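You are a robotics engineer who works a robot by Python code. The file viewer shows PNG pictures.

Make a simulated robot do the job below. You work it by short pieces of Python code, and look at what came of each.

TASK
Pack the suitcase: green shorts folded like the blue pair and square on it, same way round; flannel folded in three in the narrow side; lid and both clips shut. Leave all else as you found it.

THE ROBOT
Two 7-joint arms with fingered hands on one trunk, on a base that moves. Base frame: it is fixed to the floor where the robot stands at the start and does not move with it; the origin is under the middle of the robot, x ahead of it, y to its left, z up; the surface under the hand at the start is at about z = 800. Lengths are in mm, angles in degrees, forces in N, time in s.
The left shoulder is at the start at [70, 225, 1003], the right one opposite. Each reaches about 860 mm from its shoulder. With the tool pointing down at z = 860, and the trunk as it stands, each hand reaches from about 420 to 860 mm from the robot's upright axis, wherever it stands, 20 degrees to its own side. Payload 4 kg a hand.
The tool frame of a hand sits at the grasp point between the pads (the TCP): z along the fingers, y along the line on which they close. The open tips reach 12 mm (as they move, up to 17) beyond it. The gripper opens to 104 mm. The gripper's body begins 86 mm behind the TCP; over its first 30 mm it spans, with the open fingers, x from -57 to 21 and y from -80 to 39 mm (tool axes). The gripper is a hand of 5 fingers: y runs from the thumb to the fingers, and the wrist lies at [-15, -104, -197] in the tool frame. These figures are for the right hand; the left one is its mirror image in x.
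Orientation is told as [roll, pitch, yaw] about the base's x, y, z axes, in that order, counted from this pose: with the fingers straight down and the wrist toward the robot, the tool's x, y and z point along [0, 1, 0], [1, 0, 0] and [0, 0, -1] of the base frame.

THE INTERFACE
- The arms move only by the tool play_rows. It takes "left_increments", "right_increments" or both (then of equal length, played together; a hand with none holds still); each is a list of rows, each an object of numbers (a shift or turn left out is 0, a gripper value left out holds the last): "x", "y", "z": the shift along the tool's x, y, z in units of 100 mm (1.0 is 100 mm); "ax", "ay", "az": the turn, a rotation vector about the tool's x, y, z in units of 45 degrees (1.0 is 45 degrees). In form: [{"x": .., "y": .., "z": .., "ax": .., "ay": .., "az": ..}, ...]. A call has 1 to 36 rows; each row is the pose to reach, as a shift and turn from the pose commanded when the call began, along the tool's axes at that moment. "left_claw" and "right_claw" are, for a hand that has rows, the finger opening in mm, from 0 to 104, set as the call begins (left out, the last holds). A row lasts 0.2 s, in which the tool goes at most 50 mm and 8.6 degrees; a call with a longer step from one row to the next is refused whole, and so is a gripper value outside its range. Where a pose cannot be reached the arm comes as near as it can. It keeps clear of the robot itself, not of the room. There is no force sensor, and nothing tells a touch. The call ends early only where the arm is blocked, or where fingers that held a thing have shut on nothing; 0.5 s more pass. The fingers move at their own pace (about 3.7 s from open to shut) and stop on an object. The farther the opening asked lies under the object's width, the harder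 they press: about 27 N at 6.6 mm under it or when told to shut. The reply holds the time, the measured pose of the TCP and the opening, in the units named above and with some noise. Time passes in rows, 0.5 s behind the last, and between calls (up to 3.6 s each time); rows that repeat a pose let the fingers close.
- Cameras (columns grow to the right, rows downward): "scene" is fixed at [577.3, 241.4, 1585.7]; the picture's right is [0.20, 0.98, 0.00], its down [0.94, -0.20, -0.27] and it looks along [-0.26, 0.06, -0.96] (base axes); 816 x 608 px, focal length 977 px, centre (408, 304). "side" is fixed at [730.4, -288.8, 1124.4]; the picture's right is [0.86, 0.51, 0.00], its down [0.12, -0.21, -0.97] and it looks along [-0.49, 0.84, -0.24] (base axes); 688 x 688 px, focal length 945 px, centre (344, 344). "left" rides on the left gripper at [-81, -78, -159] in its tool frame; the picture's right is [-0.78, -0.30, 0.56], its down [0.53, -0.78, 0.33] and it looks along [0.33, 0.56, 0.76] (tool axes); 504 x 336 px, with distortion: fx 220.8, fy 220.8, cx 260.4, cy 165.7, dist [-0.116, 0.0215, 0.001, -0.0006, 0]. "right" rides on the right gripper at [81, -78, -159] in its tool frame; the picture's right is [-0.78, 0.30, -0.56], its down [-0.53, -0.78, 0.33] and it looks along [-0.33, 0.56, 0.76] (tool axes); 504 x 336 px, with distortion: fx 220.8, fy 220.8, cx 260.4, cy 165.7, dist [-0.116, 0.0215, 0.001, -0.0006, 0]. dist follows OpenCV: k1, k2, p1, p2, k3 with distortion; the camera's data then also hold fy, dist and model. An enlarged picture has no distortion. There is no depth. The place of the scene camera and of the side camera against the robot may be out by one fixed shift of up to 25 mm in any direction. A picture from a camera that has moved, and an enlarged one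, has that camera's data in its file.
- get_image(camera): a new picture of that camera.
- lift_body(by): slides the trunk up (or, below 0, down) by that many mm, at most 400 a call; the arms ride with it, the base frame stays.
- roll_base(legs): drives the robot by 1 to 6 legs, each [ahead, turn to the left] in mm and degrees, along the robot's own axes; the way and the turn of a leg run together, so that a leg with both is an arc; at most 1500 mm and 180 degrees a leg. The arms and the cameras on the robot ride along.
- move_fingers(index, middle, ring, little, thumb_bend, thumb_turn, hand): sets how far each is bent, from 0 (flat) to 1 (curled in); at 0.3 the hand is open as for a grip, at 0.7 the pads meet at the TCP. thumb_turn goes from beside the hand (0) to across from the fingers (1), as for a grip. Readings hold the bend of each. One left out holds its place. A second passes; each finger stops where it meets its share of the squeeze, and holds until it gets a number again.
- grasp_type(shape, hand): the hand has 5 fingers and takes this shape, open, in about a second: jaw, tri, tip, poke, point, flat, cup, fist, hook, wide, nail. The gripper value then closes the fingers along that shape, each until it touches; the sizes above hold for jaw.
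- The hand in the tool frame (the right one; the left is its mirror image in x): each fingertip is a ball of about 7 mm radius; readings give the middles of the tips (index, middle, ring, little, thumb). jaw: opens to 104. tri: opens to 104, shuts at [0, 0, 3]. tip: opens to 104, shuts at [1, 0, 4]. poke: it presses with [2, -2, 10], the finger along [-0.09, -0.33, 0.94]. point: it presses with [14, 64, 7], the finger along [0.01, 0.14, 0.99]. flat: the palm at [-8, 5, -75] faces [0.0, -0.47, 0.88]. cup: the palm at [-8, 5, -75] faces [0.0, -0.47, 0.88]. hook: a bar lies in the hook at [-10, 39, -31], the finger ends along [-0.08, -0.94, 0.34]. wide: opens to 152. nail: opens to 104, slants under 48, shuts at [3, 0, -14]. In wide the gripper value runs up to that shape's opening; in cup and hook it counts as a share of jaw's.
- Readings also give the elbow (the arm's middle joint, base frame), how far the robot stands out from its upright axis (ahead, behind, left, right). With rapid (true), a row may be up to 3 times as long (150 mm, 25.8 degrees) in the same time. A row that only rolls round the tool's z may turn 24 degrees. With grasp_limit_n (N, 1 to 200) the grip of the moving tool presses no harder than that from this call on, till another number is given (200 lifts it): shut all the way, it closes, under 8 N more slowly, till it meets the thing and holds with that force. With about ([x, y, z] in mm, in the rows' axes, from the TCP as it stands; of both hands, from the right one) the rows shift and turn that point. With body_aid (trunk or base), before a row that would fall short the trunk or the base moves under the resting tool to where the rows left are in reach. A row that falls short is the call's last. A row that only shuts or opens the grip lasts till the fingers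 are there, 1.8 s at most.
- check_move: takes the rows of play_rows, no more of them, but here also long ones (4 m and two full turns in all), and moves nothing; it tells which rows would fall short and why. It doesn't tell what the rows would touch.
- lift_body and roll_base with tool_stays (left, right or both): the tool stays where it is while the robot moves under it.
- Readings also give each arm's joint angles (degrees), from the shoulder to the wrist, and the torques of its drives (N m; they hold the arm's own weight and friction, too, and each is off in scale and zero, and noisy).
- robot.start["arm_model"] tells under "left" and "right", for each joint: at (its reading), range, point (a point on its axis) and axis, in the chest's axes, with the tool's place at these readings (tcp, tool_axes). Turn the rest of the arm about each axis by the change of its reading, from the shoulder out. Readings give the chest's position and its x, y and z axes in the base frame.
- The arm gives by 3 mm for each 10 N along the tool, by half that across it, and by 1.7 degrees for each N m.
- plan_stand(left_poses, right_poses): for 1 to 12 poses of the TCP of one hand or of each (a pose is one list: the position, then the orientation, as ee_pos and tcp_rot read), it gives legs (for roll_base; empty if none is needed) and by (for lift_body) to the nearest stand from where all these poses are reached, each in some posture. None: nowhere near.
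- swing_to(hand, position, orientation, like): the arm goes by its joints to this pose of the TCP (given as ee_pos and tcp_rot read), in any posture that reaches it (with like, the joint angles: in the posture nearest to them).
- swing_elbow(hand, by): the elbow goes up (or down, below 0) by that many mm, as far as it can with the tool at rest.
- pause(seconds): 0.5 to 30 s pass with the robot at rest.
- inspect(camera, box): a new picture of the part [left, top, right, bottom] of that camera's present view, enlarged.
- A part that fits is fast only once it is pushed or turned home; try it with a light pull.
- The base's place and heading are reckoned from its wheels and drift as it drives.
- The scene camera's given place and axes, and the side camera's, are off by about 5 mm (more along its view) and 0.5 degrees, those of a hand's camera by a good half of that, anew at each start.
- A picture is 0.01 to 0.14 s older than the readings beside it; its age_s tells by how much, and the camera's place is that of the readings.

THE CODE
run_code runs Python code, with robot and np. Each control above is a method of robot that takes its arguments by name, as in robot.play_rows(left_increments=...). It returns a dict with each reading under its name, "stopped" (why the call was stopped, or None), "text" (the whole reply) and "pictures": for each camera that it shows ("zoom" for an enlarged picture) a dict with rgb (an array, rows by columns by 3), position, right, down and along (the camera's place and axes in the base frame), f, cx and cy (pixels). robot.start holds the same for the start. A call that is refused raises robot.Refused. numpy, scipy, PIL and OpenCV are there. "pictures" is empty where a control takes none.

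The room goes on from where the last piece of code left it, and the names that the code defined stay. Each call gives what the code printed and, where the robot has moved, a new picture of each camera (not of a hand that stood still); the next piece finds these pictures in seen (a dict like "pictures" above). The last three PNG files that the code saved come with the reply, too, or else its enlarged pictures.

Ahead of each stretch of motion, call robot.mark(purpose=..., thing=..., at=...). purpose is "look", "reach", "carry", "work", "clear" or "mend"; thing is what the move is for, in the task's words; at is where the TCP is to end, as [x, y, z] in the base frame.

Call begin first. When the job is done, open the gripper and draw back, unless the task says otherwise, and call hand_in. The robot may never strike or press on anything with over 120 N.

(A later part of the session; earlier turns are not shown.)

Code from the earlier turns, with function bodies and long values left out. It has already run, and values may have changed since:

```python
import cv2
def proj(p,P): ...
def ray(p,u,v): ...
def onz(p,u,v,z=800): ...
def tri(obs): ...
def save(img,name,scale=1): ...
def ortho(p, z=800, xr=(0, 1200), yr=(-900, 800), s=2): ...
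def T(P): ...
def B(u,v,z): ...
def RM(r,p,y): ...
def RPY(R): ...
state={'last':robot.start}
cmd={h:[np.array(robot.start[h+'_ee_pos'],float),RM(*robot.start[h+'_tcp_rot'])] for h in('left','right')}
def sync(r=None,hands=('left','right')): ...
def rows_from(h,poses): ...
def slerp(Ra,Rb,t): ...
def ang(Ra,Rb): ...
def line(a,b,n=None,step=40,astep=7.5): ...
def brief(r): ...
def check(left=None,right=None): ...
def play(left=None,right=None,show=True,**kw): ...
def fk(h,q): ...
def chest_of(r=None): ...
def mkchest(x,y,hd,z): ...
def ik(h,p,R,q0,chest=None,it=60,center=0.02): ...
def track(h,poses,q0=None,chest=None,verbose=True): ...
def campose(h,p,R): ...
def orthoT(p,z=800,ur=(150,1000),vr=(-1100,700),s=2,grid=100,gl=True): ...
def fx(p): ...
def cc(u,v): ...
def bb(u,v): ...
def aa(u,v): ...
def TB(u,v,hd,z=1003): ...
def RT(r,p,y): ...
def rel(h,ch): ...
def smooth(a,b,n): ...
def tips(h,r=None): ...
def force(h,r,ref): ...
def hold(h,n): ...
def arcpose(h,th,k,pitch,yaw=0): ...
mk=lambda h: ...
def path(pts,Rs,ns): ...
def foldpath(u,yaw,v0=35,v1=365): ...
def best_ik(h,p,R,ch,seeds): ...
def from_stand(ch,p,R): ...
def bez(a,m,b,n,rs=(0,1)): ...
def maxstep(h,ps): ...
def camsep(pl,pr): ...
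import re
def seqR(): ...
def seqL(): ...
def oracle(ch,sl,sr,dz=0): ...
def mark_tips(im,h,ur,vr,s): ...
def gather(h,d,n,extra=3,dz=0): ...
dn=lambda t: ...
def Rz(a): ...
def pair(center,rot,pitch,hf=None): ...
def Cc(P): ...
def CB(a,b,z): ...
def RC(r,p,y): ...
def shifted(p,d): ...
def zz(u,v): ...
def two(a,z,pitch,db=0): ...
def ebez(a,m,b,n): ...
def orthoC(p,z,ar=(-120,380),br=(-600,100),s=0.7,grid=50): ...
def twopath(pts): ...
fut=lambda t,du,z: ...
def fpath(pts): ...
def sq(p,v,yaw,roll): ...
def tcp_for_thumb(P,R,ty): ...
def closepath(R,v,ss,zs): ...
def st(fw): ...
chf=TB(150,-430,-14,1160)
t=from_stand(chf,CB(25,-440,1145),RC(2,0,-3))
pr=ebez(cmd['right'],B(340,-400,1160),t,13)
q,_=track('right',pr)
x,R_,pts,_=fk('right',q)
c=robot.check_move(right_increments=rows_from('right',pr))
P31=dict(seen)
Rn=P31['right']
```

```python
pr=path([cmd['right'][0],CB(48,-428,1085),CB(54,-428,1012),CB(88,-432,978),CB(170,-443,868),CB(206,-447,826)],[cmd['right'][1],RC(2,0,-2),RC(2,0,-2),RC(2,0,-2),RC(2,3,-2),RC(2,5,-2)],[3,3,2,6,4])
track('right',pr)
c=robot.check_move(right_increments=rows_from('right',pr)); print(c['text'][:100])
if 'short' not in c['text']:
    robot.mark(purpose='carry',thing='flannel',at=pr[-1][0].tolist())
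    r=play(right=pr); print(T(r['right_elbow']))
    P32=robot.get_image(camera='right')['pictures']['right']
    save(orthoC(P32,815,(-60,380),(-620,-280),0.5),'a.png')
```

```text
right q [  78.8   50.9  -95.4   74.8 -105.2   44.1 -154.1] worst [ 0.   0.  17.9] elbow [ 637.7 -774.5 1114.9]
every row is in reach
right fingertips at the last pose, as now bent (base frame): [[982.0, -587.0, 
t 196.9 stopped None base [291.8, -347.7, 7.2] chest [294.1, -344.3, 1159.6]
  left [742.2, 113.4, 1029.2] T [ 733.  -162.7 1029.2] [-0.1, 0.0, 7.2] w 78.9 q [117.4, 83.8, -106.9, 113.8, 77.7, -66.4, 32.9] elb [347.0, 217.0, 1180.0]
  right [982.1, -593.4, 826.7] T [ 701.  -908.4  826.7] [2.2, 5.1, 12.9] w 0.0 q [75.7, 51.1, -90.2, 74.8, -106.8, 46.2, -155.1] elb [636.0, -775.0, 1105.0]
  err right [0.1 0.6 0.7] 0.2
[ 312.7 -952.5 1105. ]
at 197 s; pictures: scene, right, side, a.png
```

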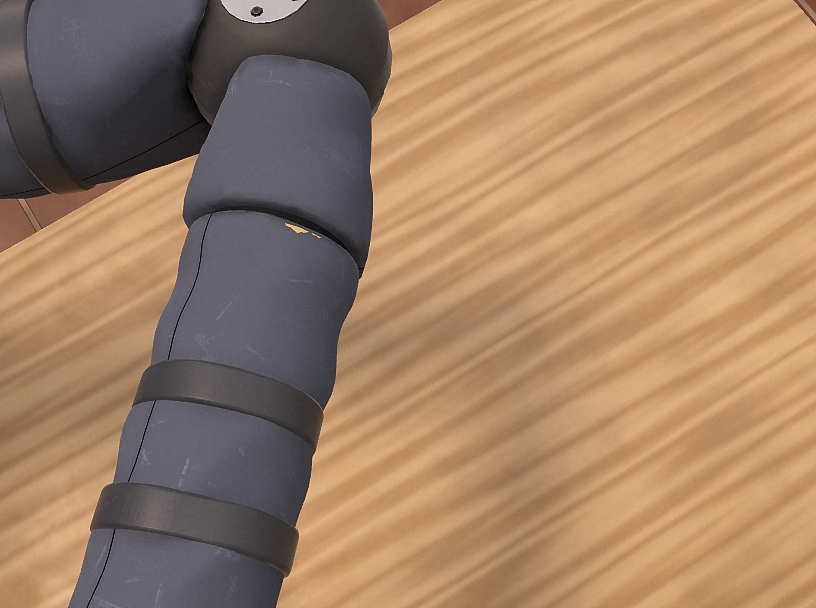

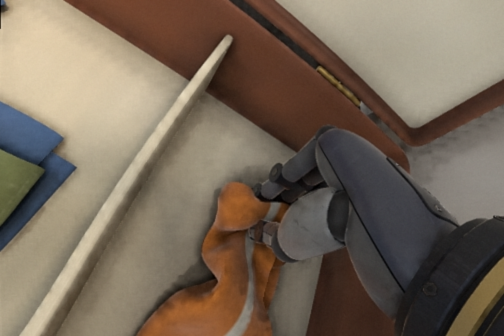

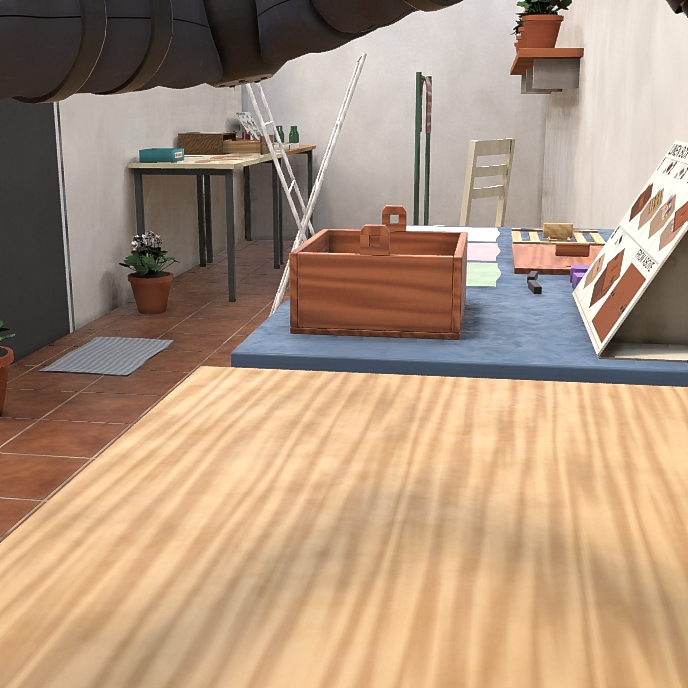

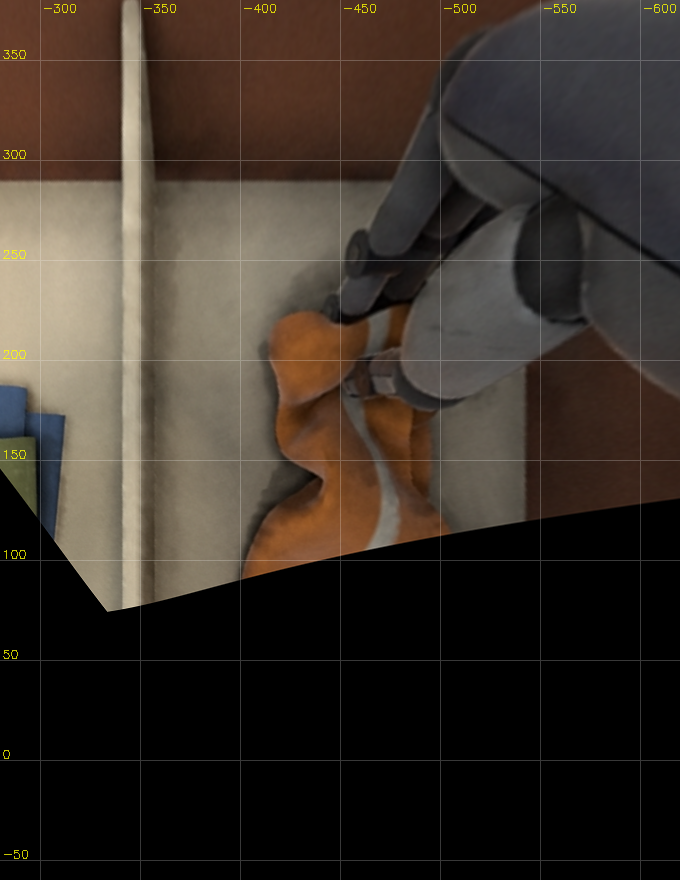

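```python
r=robot.get_image(camera='right'); pr=r['pictures']['right']
r2=robot.get_image(camera='left'); pl=r2['pictures']['left']
save(pr['rgb'],'r.png',2); save(pl['rgb'],'l.png',2)
print(r['text'][:1500])
print(cmd)
```

```text
taken
{'left': [array([ 742. ,  113.4, 1029.3]), array([[-0.1,  1. ,  0. ],
       [ 1. ,  0.1, -0. ],
       [-0. , -0. , -1. ]])], 'right': [array([ 982., -594.,  826.]), array([[-0.2,  1. , -0.1],
       [ 1. ,  0.2,  0. ],
       [ 0. , -0.1, -1. ]])]}
at 197 s; pictures: r.png, l.png
```

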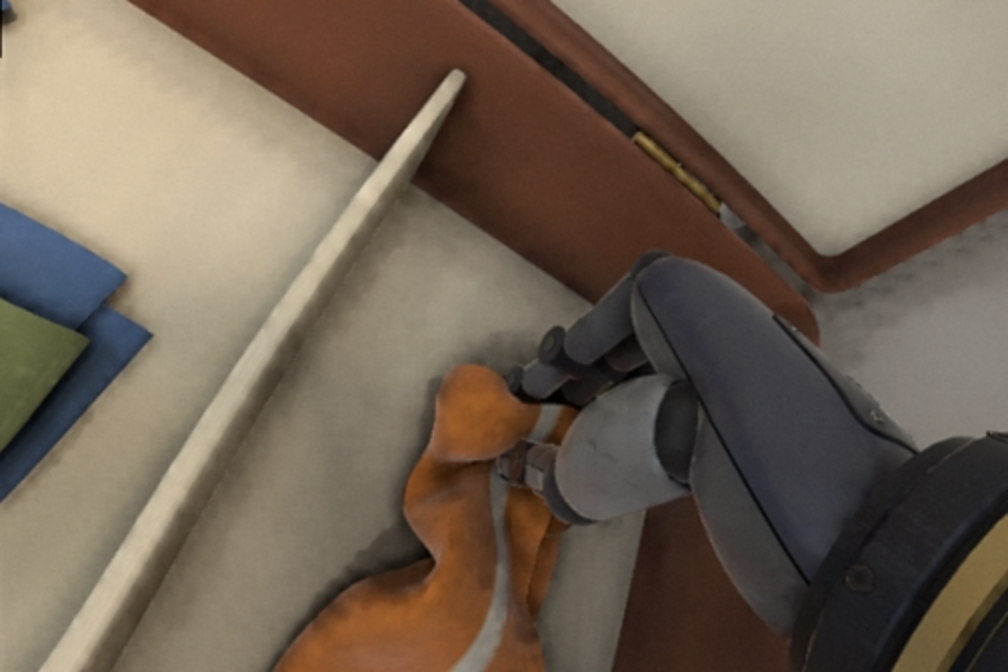

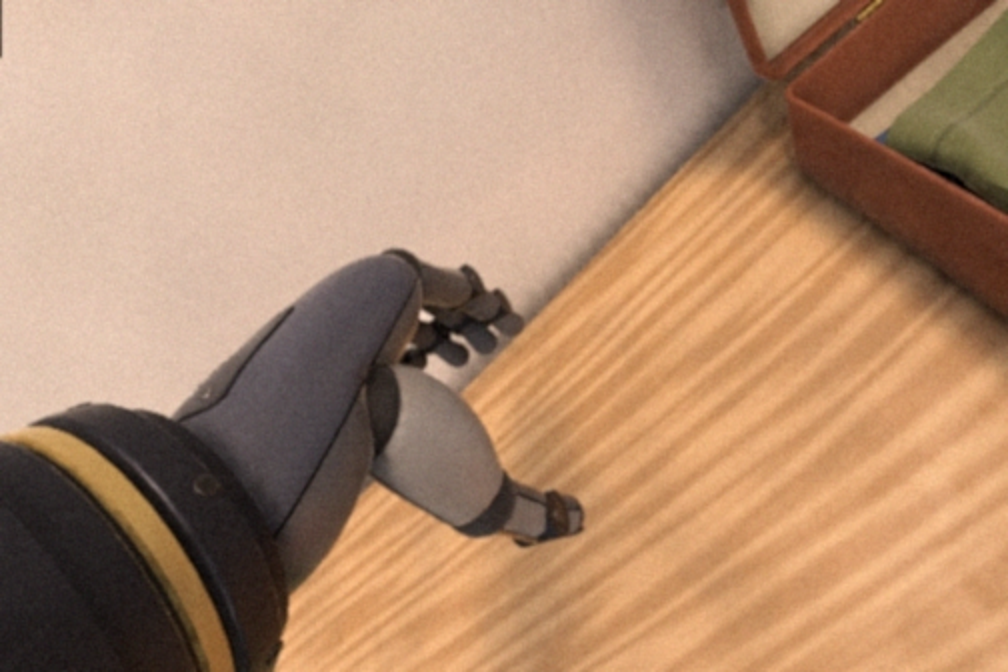

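```python
im=orthoC(pr,812,ar=(40,320),br=(-580,-320),s=3,grid=50)
print(type(im), getattr(im,'shape',None))
save(im,'o.png',1)
z=robot.inspect(camera='right',box=[120,150,330,336])
save(z['pictures']['zoom']['rgb'],'z.png',1)
import inspect as _i
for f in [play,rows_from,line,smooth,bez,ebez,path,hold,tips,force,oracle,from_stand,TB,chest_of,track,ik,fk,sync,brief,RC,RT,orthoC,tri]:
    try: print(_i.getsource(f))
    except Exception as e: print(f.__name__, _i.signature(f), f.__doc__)
print(Cc(cmd['right'][0]), tips('right'))
```

```text
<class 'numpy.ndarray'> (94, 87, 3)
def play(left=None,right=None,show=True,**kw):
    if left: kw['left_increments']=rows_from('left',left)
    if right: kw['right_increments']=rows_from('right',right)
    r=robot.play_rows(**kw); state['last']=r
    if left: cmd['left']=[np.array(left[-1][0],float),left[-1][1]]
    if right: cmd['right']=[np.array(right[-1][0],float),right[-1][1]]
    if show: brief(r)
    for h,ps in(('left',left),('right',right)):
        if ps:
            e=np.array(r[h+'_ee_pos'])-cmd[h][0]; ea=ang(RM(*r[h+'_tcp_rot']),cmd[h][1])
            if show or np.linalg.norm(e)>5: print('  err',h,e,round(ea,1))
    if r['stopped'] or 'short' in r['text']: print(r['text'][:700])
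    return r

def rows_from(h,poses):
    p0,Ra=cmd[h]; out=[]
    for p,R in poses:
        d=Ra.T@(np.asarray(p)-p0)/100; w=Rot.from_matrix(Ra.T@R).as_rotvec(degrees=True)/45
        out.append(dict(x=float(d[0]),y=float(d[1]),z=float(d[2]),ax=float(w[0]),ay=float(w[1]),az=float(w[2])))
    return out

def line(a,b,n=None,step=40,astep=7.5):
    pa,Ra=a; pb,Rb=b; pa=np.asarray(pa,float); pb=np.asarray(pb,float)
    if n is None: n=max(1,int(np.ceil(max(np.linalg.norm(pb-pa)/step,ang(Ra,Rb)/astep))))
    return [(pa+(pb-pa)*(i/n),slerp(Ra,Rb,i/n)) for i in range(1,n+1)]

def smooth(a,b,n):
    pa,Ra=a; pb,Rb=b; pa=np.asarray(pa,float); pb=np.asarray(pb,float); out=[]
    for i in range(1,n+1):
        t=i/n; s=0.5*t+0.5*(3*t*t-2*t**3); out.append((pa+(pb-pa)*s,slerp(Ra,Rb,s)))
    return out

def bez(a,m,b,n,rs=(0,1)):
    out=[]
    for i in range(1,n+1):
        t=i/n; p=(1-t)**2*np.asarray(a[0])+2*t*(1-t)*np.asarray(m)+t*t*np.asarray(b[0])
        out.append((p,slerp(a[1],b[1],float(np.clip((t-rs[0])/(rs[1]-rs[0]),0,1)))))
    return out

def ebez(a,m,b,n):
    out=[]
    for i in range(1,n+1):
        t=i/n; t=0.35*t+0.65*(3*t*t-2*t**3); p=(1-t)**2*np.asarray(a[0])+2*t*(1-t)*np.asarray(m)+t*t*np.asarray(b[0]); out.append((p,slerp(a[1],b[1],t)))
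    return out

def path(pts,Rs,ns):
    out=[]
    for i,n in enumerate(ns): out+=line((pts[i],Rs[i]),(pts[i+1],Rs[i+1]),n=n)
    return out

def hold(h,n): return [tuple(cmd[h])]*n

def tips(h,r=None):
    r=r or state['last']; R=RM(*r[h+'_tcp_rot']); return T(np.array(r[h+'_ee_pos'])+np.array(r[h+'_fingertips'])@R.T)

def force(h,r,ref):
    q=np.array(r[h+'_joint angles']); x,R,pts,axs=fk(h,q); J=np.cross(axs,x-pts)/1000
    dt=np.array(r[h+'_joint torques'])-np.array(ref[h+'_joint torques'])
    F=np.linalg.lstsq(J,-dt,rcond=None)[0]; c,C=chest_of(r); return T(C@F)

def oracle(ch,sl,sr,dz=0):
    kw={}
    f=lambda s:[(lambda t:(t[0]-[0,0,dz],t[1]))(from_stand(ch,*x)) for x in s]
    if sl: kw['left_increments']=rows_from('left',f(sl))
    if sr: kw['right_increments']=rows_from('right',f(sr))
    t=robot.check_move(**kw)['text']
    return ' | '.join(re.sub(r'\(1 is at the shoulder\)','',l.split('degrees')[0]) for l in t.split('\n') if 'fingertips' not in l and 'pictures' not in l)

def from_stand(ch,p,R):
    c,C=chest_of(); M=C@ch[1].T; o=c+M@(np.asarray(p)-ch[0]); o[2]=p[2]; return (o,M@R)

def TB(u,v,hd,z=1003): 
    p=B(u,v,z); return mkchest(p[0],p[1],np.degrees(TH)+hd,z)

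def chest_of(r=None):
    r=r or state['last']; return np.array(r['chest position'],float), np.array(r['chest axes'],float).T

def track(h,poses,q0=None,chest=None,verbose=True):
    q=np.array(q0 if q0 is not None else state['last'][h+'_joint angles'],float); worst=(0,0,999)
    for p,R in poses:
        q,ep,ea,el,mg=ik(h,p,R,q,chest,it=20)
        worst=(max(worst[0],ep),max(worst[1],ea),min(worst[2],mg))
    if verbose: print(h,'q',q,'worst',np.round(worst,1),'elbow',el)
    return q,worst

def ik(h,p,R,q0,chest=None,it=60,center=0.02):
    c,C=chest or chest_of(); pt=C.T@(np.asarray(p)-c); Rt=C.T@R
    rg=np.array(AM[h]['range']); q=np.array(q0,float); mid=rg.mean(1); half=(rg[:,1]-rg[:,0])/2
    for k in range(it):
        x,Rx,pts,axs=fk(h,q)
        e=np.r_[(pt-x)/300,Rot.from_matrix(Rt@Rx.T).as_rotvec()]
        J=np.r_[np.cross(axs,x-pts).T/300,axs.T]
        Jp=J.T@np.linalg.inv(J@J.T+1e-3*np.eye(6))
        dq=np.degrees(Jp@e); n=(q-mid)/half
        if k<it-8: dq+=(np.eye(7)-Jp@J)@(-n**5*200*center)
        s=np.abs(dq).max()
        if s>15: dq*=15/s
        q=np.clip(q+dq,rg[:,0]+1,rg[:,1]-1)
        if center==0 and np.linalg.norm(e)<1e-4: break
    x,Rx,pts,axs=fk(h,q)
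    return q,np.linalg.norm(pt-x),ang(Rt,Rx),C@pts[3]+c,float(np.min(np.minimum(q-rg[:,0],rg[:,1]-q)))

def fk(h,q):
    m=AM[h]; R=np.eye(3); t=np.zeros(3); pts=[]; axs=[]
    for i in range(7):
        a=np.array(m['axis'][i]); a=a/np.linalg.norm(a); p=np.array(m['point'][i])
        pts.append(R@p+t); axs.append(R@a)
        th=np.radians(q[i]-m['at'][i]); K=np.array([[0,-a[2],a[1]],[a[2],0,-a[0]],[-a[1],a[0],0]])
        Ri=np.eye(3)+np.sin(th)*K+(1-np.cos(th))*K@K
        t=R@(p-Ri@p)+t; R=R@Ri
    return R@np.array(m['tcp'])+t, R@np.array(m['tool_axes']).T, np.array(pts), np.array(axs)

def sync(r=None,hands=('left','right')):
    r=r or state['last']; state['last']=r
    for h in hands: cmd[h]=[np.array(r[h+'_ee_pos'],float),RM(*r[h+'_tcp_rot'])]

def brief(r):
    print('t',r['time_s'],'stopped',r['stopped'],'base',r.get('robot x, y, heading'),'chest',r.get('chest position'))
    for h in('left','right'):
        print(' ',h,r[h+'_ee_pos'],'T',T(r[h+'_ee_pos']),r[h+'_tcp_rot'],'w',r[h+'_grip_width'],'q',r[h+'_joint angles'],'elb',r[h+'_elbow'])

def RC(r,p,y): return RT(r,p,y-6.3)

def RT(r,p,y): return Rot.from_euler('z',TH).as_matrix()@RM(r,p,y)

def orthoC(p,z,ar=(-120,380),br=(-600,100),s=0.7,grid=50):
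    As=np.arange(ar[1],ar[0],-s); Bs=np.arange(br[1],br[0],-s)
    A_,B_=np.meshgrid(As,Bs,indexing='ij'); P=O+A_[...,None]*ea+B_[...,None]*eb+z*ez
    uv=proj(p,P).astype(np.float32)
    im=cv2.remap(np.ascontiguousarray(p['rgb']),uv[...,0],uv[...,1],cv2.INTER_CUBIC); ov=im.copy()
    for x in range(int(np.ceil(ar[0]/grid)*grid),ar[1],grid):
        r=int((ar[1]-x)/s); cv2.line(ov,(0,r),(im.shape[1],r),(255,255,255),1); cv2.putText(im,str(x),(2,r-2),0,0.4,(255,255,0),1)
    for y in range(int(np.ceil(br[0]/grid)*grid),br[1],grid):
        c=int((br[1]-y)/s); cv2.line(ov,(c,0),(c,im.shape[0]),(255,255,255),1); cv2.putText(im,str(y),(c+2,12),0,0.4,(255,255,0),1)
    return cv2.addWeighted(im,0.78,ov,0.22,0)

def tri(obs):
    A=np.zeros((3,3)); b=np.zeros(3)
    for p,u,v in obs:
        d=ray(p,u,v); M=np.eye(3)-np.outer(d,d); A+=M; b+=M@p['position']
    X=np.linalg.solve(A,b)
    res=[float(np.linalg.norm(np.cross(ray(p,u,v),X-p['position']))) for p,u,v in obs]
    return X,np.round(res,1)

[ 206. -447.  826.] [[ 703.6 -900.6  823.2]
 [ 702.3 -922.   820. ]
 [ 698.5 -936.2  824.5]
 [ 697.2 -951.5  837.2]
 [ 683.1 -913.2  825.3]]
at 197 s; pictures: o.png, z.png
```

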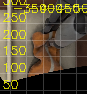

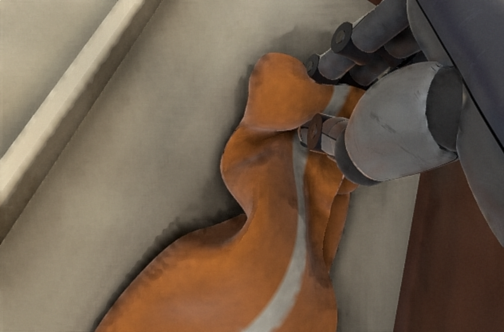

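```python
im=orthoC(pr,812,ar=(40,320),br=(-580,-320),s=0.35,grid=50)
save(im,'o.png',1)
import os,glob
print(sorted(glob.glob('*.png'),key=os.path.getmtime)[-15:])
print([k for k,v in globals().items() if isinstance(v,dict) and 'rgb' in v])
```

```text
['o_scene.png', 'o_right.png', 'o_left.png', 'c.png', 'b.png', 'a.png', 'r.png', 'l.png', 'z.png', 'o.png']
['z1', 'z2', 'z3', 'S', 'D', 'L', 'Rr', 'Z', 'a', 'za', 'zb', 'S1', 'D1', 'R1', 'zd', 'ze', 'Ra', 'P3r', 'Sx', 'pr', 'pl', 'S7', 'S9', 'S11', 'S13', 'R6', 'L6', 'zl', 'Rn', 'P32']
at 197 s; pictures: o.png
```

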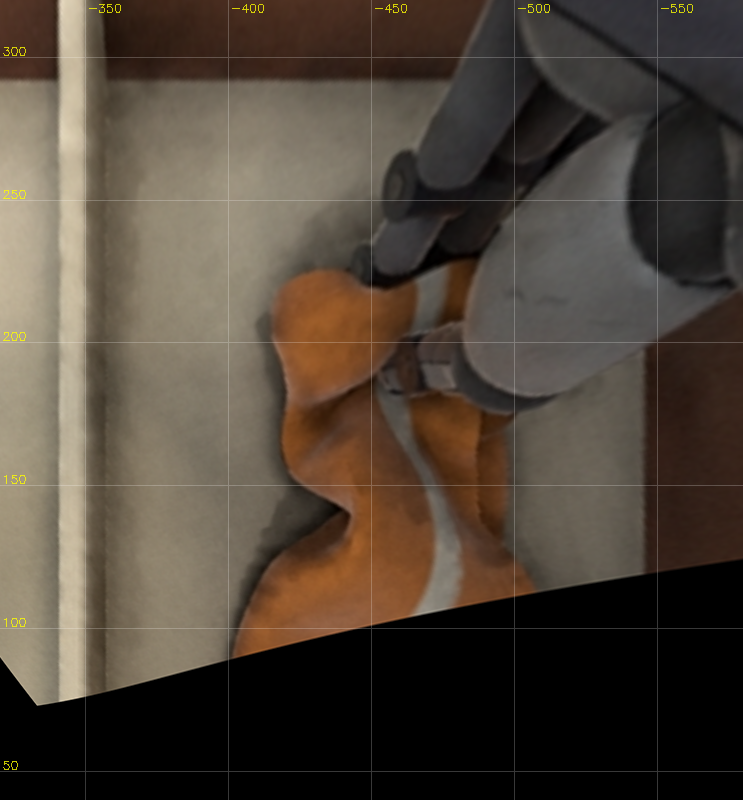

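```python
a=tuple(cmd['right']); b=(CB(242,-449,827),RC(2,0,-2))
seq=smooth(a,b,5)
print(robot.check_move(right_increments=rows_from('right',seq))['text'][:400])
robot.mark(purpose='carry',thing='flannel',at=b[0].round().tolist())
r=play(right=seq)
pr=robot.get_image(camera='right')['pictures']['right']
save(orthoC(pr,812,ar=(40,320),br=(-580,-320),s=0.35,grid=50),'o.png',1)
```

```text
every row is in reach
right fingertips at the last pose, as now bent (base frame): [[1018.0, -579.0, 823.0], [1024.0, -599.0, 820.0], [1026.0, -614.0, 825.0], [1028.0, -629.0, 837.0], [1003.0, -597.0, 824.0]]
t 198.2 stopped None base [291.8, -347.7, 7.2] chest [294.4, -344.6, 1159.5]
  left [742.4, 113.1, 1029.2] T [ 733.1 -163.  1029.2] [-0.1, 0.0, 7.2] w 78.9 q [117.4, 83.8, -106.9, 113.8, 77.7, -66.4, 32.9] elb [347.0, 217.0, 1180.0]
  right [1016.8, -587.1, 826.7] T [ 735.7 -915.1  826.7] [2.0, 0.4, 13.1] w 0.0 q [74.9, 47.3, -89.2, 68.4, -107.5, 41.3, -157.4] elb [648.1, -759.0, 1098.0]
  err right [-0.5 -0.4 -0.3] 0.4
at 198 s; pictures: scene, right, side, o.png
```

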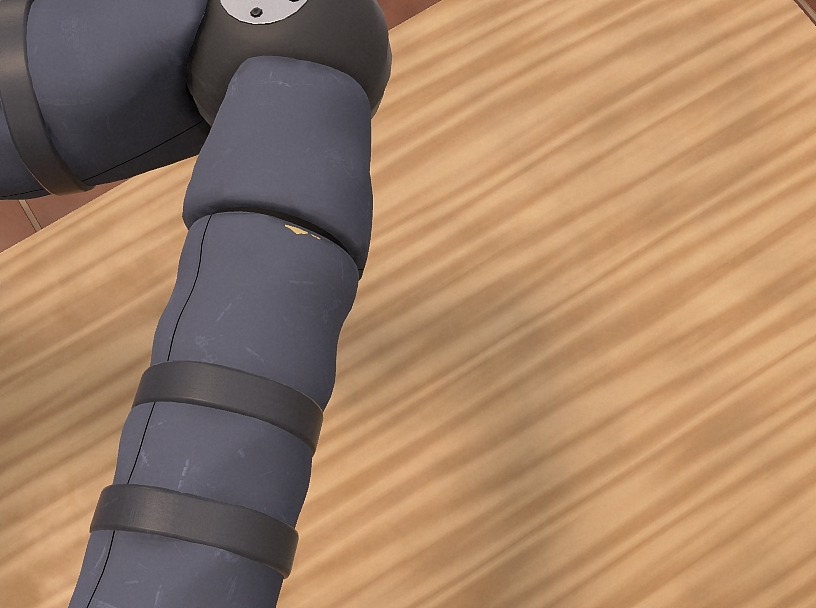

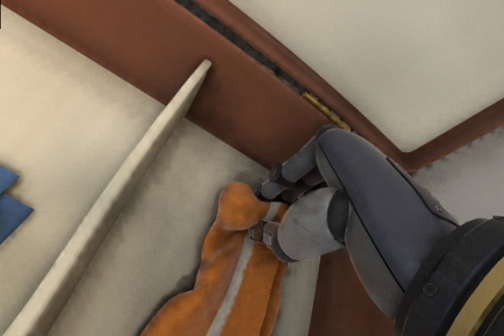

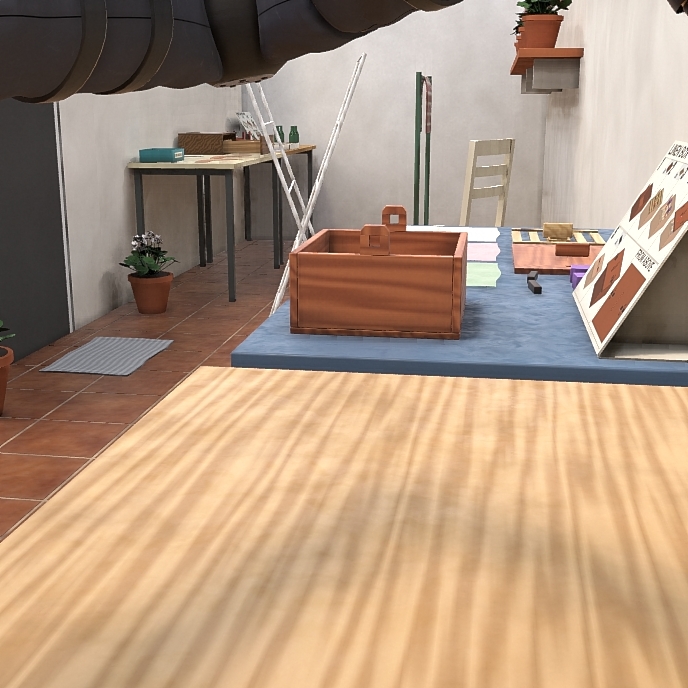

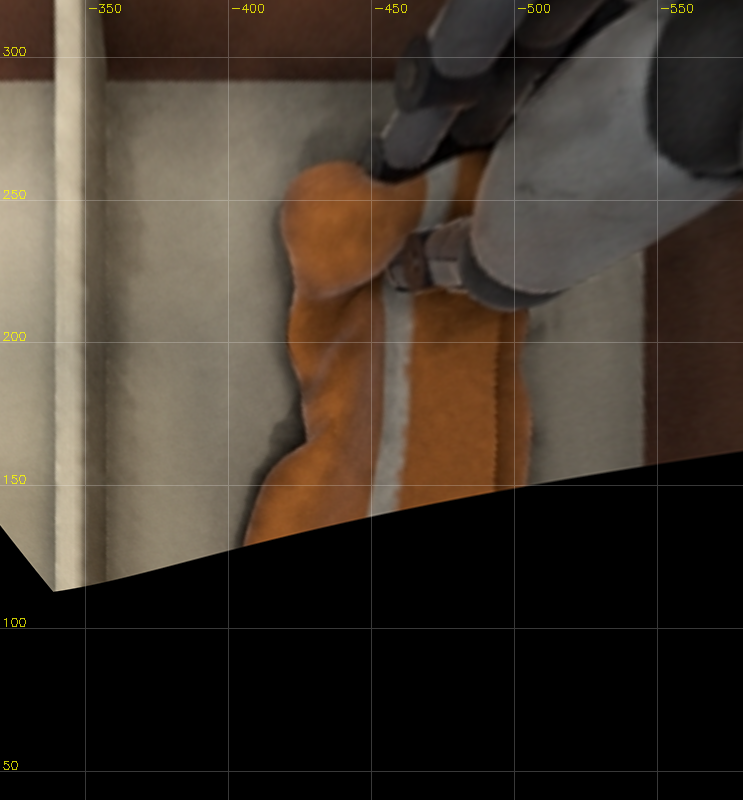

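```python
a=tuple(cmd['right'])
up=(CB(238,-449,880),RC(2,0,-2)); b=(CB(120,-480,1000),RC(0,12,-4))
seq=hold('right',5)+smooth(a,(CB(242,-449,831),a[1]),3)+line((CB(242,-449,831),a[1]),up,n=3)+ebez(up,CB(230,-452,980),b,7)
print(maxstep('right',seq) if False else '', robot.check_move(right_increments=rows_from('right',seq))['text'][:400])
track('right',seq)
# what would the camera see at b?
def campic(h,p,R,like):
    off=np.array([81,-78,-159.]) if h=='right' else np.array([-81,-78,-159.])
    s=1 if h=='right' else -1
    d=dict(like); d['position']=p+R@off
    d['right']=R@np.array([-0.78,0.30*s,-0.56*s]); d['down']=R@np.array([-0.53*s,-0.78,0.33]); d['along']=R@np.array([-0.33*s,0.56,0.76]); return d
cp=campic('right',*b,pr)
for A in [(-20,-400),(-20,-505),(130,-400),(130,-505),(270,-400),(270,-505)]: print(A,proj(cp,CB(*A,810)).round())
```

```text
every row is in reach
right fingertips at the last pose, as now bent (base frame): [[908.0, -641.0, 996.0], [913.0, -661.0, 993.0], [915.0, -675.0, 998.0], [919.0, -690.0, 1011.0], [893.0, -658.0, 1000.0]]
right q [  98.2   64.8  -91.4   91.3  -96.2   72.9 -156.3] worst [ 0.   0.  15.1] elbow [ 582.4 -828.4 1181.6]
(-20, -400) [106. 275.]
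(-20, -505) [178. 298.]
(130, -400) [159. 178.]
(130, -505) [218. 206.]
(270, -400) [200. 107.]
(270, -505) [249. 138.]
at 198 s; pictures: scene, side
```

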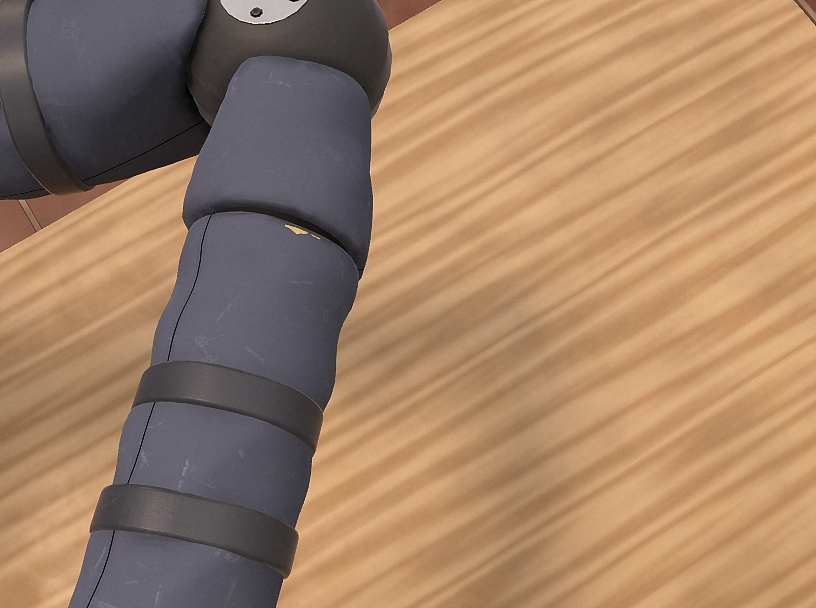

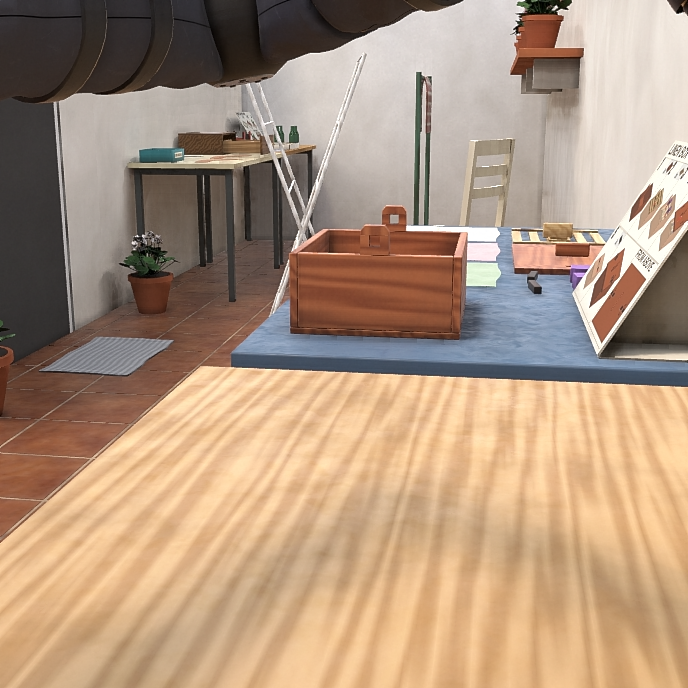

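```python
b=(CB(135,-465,975),RC(0,10,-4))
seq=hold('right',5)+smooth(a,(CB(242,-449,831),a[1]),3)+line((CB(242,-449,831),a[1]),up,n=3)+ebez(up,CB(230,-452,960),b,7)
q,w=track('right',seq); print(T(ik('right',*b,q)[3]))
robot.mark(purpose='clear',thing='flannel',at=b[0].round().tolist())
r=play(right=seq,right_claw=44)
pr=robot.get_image(camera='right')['pictures']['right']; PF1=pr
save(orthoC(pr,812,ar=(-70,320),br=(-580,-320),s=0.4,grid=50),'o.png',1); save(pr['rgb'],'r.png',2)
```

```text
right q [  95.6   63.2  -92.8   92.1  -99.4   67.8 -152.9] worst [ 0.   0.  15.8] elbow [ 590.8 -822.7 1174.9]
[ 253.4 -980.7 1171.8]
t 203.7 stopped None base [291.8, -347.7, 7.2] chest [294.5, -344.7, 1159.5]
  left [742.5, 113.1, 1029.3] T [ 733.2 -163.1 1029.3] [-0.1, 0.1, 7.2] w 78.9 q [117.4, 83.8, -106.9, 113.8, 77.7, -66.5, 32.9] elb [347.0, 217.0, 1180.0]
  right [917.8, -629.9, 974.3] T [ 627.9 -919.2  974.3] [0.0, 9.9, 10.7] w 40.3 q [91.9, 63.3, -87.9, 92.3, -101.0, 69.4, -152.9] elb [591.0, -823.0, 1166.0]
  err right [-0.2 -0.2 -0.7] 0.2
at 204 s; pictures: scene, right, side, o.png, r.png
```

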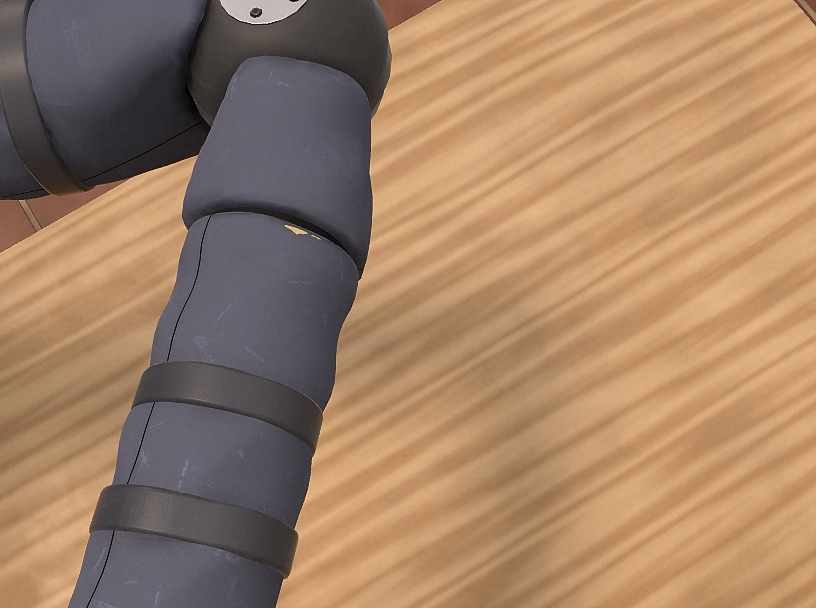

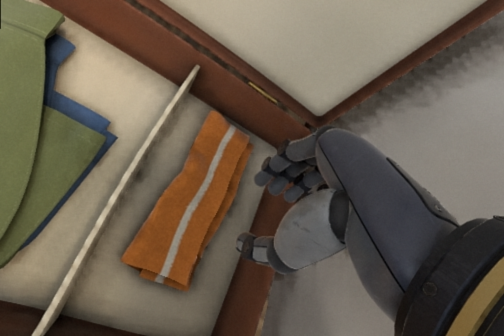

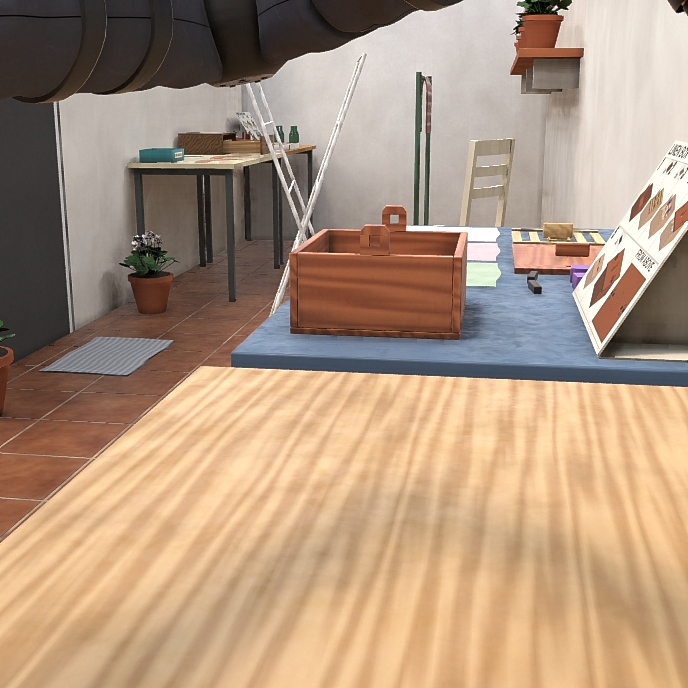

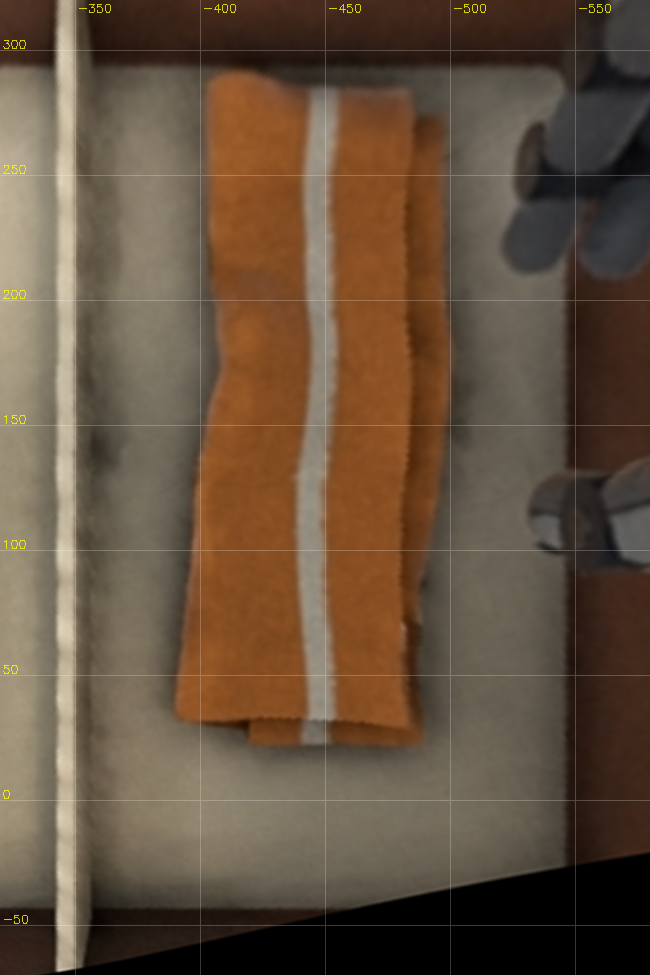

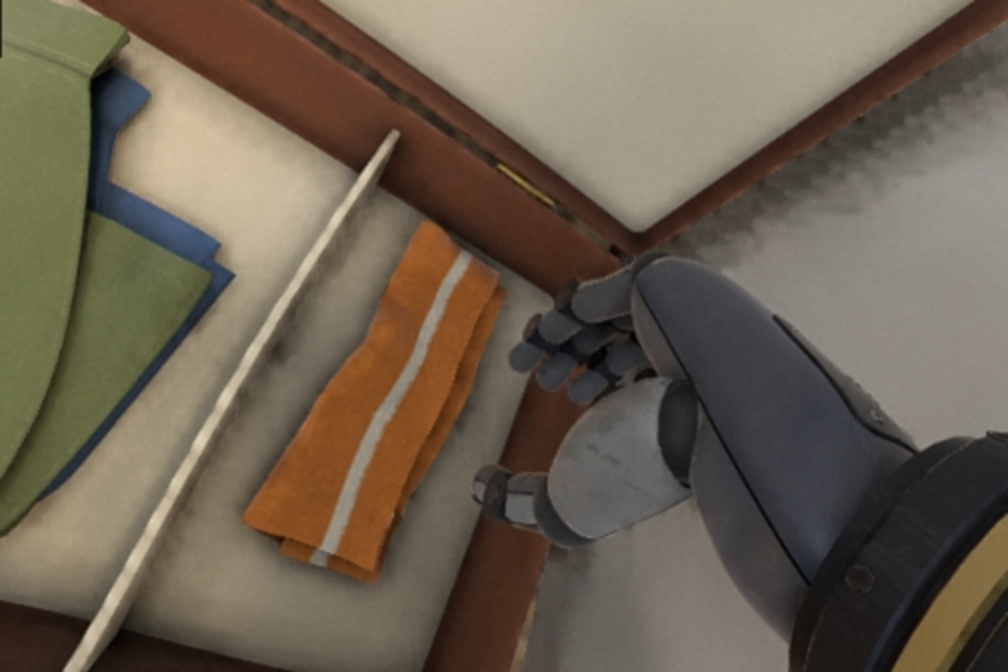

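```python
pics={k:v for k,v in globals().items() if isinstance(v,dict) and 'rgb' in v and 'position' in v}
def vis(p,P):
    d=P-np.array(p['position']); 
    if d@np.array(p['along'])<50: return None
    uv=proj(p,P); h,w=p['rgb'].shape[:2]
    ang_=np.degrees(np.arccos(d@np.array(p['along'])/np.linalg.norm(d)))
    return uv.round() if (0<uv[0]<w and 0<uv[1]<h and ang_<62) else None
for k,p in pics.items():
    print(k,p['rgb'].shape,Cc(np.array(p['position'])).round(),'tab',vis(p,CB(411,-258,1260)),'clipL',vis(p,CB(-90,-58,870)),'clipR',vis(p,CB(-90,-450,870)))
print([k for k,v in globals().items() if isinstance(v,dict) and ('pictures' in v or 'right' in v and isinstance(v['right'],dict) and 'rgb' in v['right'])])
```

```text
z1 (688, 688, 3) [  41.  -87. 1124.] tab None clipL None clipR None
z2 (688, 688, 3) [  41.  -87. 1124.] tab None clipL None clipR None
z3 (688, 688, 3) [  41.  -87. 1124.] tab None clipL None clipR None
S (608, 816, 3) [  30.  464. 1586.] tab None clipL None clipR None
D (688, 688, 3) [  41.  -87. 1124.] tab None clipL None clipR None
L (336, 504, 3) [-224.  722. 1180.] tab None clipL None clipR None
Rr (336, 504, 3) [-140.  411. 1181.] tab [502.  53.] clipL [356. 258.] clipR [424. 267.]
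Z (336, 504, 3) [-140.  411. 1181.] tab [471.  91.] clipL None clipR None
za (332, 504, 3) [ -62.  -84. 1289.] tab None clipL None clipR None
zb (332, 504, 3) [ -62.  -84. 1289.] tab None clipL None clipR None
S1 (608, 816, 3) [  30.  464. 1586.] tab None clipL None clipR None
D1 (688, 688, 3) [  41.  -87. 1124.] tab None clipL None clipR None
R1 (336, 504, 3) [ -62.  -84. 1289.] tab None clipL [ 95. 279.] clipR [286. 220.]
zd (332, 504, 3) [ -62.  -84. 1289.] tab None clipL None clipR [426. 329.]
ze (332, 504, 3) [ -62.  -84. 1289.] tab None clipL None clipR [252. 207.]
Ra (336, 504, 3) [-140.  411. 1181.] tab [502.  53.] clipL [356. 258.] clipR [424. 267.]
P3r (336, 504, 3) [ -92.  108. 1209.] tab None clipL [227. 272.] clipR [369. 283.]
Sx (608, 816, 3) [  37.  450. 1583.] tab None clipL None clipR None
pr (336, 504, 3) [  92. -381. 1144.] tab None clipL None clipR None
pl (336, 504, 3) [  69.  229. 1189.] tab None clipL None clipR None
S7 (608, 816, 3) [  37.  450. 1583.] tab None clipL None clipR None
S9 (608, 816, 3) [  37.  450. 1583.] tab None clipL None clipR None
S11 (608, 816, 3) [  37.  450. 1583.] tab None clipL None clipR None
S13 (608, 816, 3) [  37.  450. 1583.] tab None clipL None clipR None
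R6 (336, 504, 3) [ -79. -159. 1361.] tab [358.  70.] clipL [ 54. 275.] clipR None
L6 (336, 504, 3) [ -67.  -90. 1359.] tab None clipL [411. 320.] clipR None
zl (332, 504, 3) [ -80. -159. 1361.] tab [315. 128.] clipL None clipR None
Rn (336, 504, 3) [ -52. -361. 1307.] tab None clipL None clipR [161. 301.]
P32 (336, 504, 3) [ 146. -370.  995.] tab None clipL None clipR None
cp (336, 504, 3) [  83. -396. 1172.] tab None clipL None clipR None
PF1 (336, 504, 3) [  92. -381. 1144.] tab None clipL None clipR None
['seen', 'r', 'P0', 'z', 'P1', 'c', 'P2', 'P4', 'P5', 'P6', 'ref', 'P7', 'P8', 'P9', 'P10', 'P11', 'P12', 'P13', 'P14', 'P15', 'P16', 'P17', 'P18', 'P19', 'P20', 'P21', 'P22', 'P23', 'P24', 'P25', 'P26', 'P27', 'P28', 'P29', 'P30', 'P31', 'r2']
at 204 s; pictures: none, as the robot has not moved
```

```python
allp={}
for k,v in list(globals().items()):
    if isinstance(v,dict) and re.fullmatch(r'P\d+',k):
        vv=v.get('pictures',v)
        for cam in('left','right'):
            if isinstance(vv.get(cam),dict) and 'rgb' in vv[cam]: allp[k+cam[0]]=vv[cam]
for k in ['Rr','Z','R1','zd','ze','P3r','R6','L6','zl','Rn']: allp[k]=pics[k]
for k,p in allp.items():
    o=[]
    for n,P in (('tab',CB(411,-258,1260)),('clL',CB(-90,-58,870)),('clR',CB(-90,-450,870))):
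        v=vis(p,P)
        if v is not None: o.append((n,v.tolist(),int(np.linalg.norm(P-p['position']))))
    if o: print(k,Cc(np.array(p['position'])).round(),round(p['f']),o)
save(pics['zl']['rgb'],'a.png',2); save(pics['ze']['rgb'],'b.png',2); save(pics['R6']['rgb'],'c.png',2)
```

```text
P0r [-140.  411. 1181.] 221 [('tab', [502.0, 53.0], 869), ('clL', [356.0, 258.0], 564), ('clR', [424.0, 267.0], 916)]
P1r [ -62.  -84. 1289.] 221 [('clL', [95.0, 279.0], 420), ('clR', [286.0, 220.0], 556)]
P2r [ -61.  -83. 1288.] 221 [('clL', [95.0, 279.0], 419), ('clR', [286.0, 220.0], 557)]
P8r [-144.  564. 1196.] 221 [('tab', [483.0, 205.0], 994)]
P9r [-381.  548. 1024.] 221 [('clL', [440.0, 261.0], 689), ('clR', [491.0, 309.0], 1050)]
P10r [-355.  542.  984.] 221 [('clL', [471.0, 257.0], 665)]
P11r [-418.  536.  980.] 221 [('clL', [477.0, 225.0], 686)]
P12r [-223.  540. 1070.] 221 [('clL', [329.0, 5.0], 643)]
P13r [-288.  926. 1039.] 221 [('clL', [437.0, 72.0], 1017), ('clR', [459.0, 78.0], 1400)]
P16l [ -67.  -90. 1359.] 221 [('clL', [411.0, 320.0], 490)]
P16r [ -79. -159. 1361.] 221 [('tab', [358.0, 70.0], 510), ('clL', [54.0, 275.0], 501)]
P17r [ 161. -194. 1227.] 221 [('tab', [413.0, 33.0], 259)]
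P22r [-222.   23. 1196.] 221 [('clL', [244.0, 268.0], 360)]
P23r [-153.  179. 1008.] 221 [('clL', [381.0, 334.0], 280)]
P24r [-275.  162.  966.] 221 [('clL', [404.0, 239.0], 303)]
P25r [-354.  157. 1005.] 221 [('clL', [397.0, 176.0], 366), ('clR', [486.0, 303.0], 676)]
P26r [-450.  117. 1006.] 221 [('clL', [389.0, 121.0], 423), ('clR', [475.0, 252.0], 685)]
P27r [-515.  150.  902.] 221 [('tab', [402.0, 72.0], 1073), ('clL', [340.0, 157.0], 474), ('clR', [443.0, 244.0], 735)]
P28r [-345.  165.  996.] 221 [('clL', [412.0, 131.0], 361)]
P29r [-295.  161. 1052.] 221 [('clL', [364.0, 199.0], 350), ('clR', [472.0, 299.0], 669)]
P31r [ -52. -361. 1307.] 221 [('clR', [161.0, 301.0], 447)]
Rr [-140.  411. 1181.] 221 [('tab', [502.0, 53.0], 869), ('clL', [356.0, 258.0], 564), ('clR', [424.0, 267.0], 916)]
Z [-140.  411. 1181.] 309 [('tab', [471.0, 91.0], 869)]
R1 [ -62.  -84. 1289.] 221 [('clL', [95.0, 279.0], 420), ('clR', [286.0, 220.0], 556)]
zd [ -62.  -84. 1289.] 282 [('clR', [426.0, 329.0], 556)]
ze [ -62.  -84. 1289.] 644 [('clR', [252.0, 207.0], 556)]
P3r [ -92.  108. 1209.] 221 [('clL', [227.0, 272.0], 377), ('clR', [369.0, 283.0], 652)]
R6 [ -79. -159. 1361.] 221 [('tab', [358.0, 70.0], 510), ('clL', [54.0, 275.0], 501)]
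L6 [ -67.  -90. 1359.] 221 [('clL', [411.0, 320.0], 490)]
zl [ -80. -159. 1361.] 301 [('tab', [315.0, 128.0], 510)]
Rn [ -52. -361. 1307.] 221 [('clR', [161.0, 301.0], 447)]
at 204 s; pictures: a.png, b.png, c.png
```

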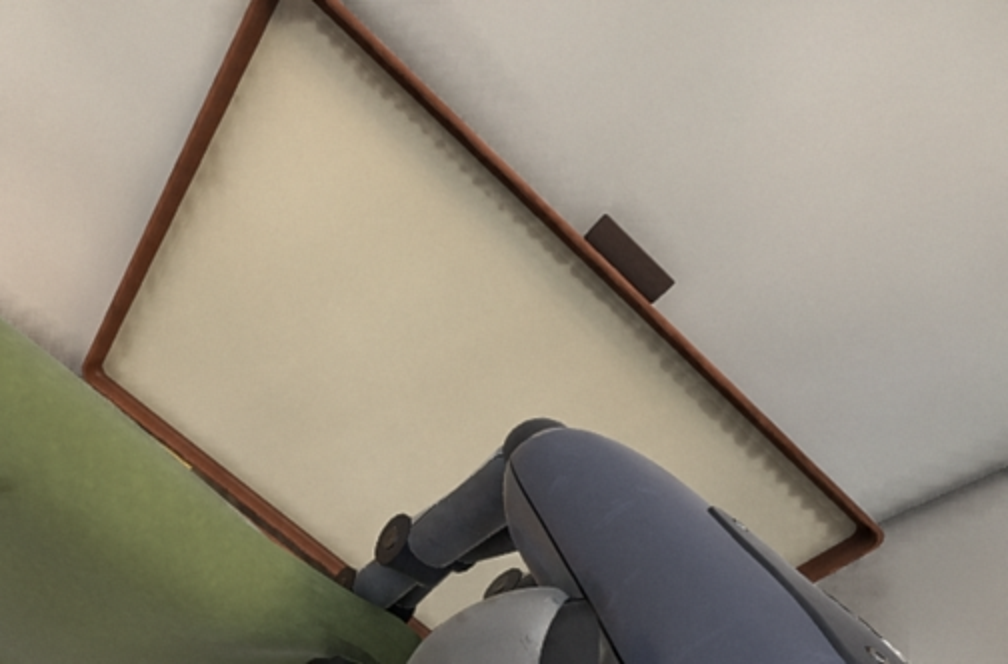

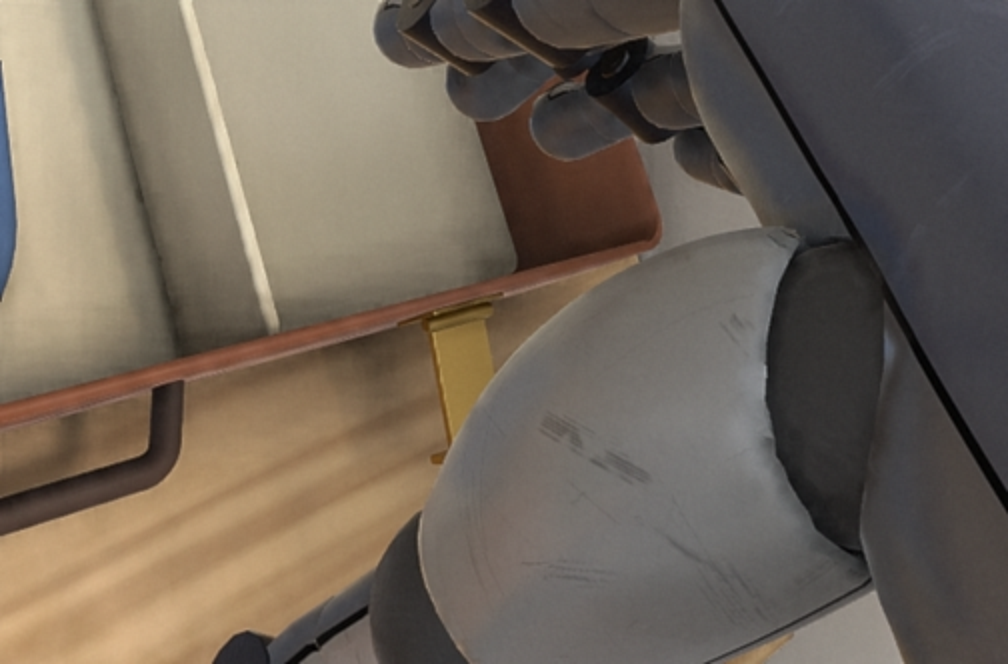

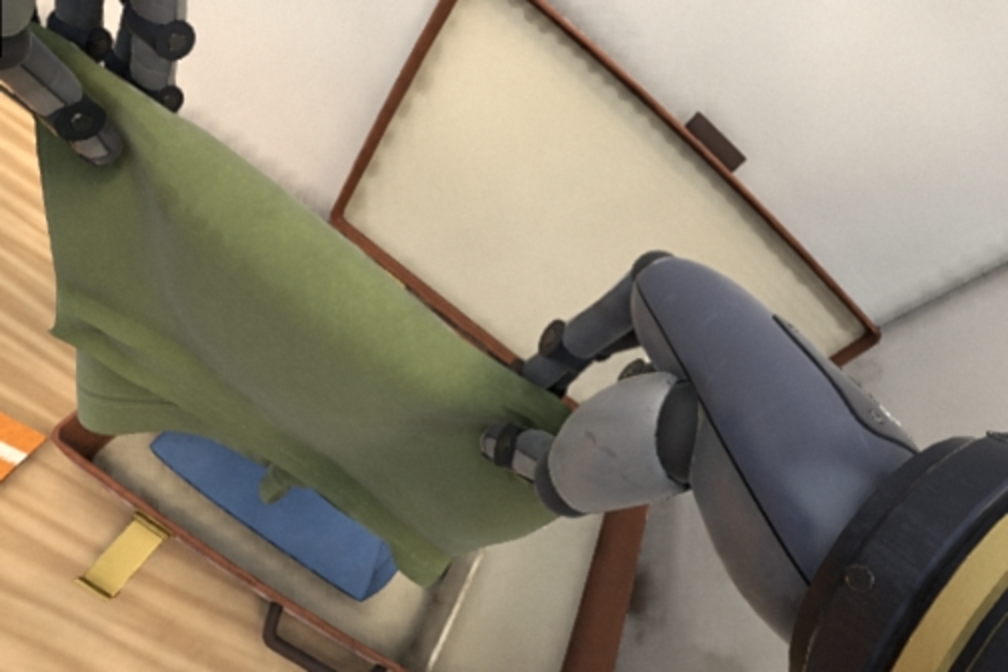

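```python
def crop(p,c,hw=60,hh=45,sc=5):
    u,v=[int(x) for x in c]; im=p['rgb']; pad=np.pad(im,((hh,hh),(hw,hw),(0,0)))
    return cv2.resize(np.ascontiguousarray(pad[v:v+2*hh,u:u+2*hw]),None,fx=sc,fy=sc,interpolation=cv2.INTER_CUBIC)
ks=['P22r','P24r','P25r','P28r','P29r','P3r']
ims=[crop(allp[k],proj(allp[k],CB(-90,-58,870)),50,40,5) for k in ks]
save(np.vstack([np.hstack(ims[:3]),np.hstack(ims[3:])]),'a.png',1)
save(allp['P17r']['rgb'],'b.png',2); save(allp['P27r']['rgb'],'c.png',2)
```

```text
at 204 s; pictures: a.png, b.png, c.png
```

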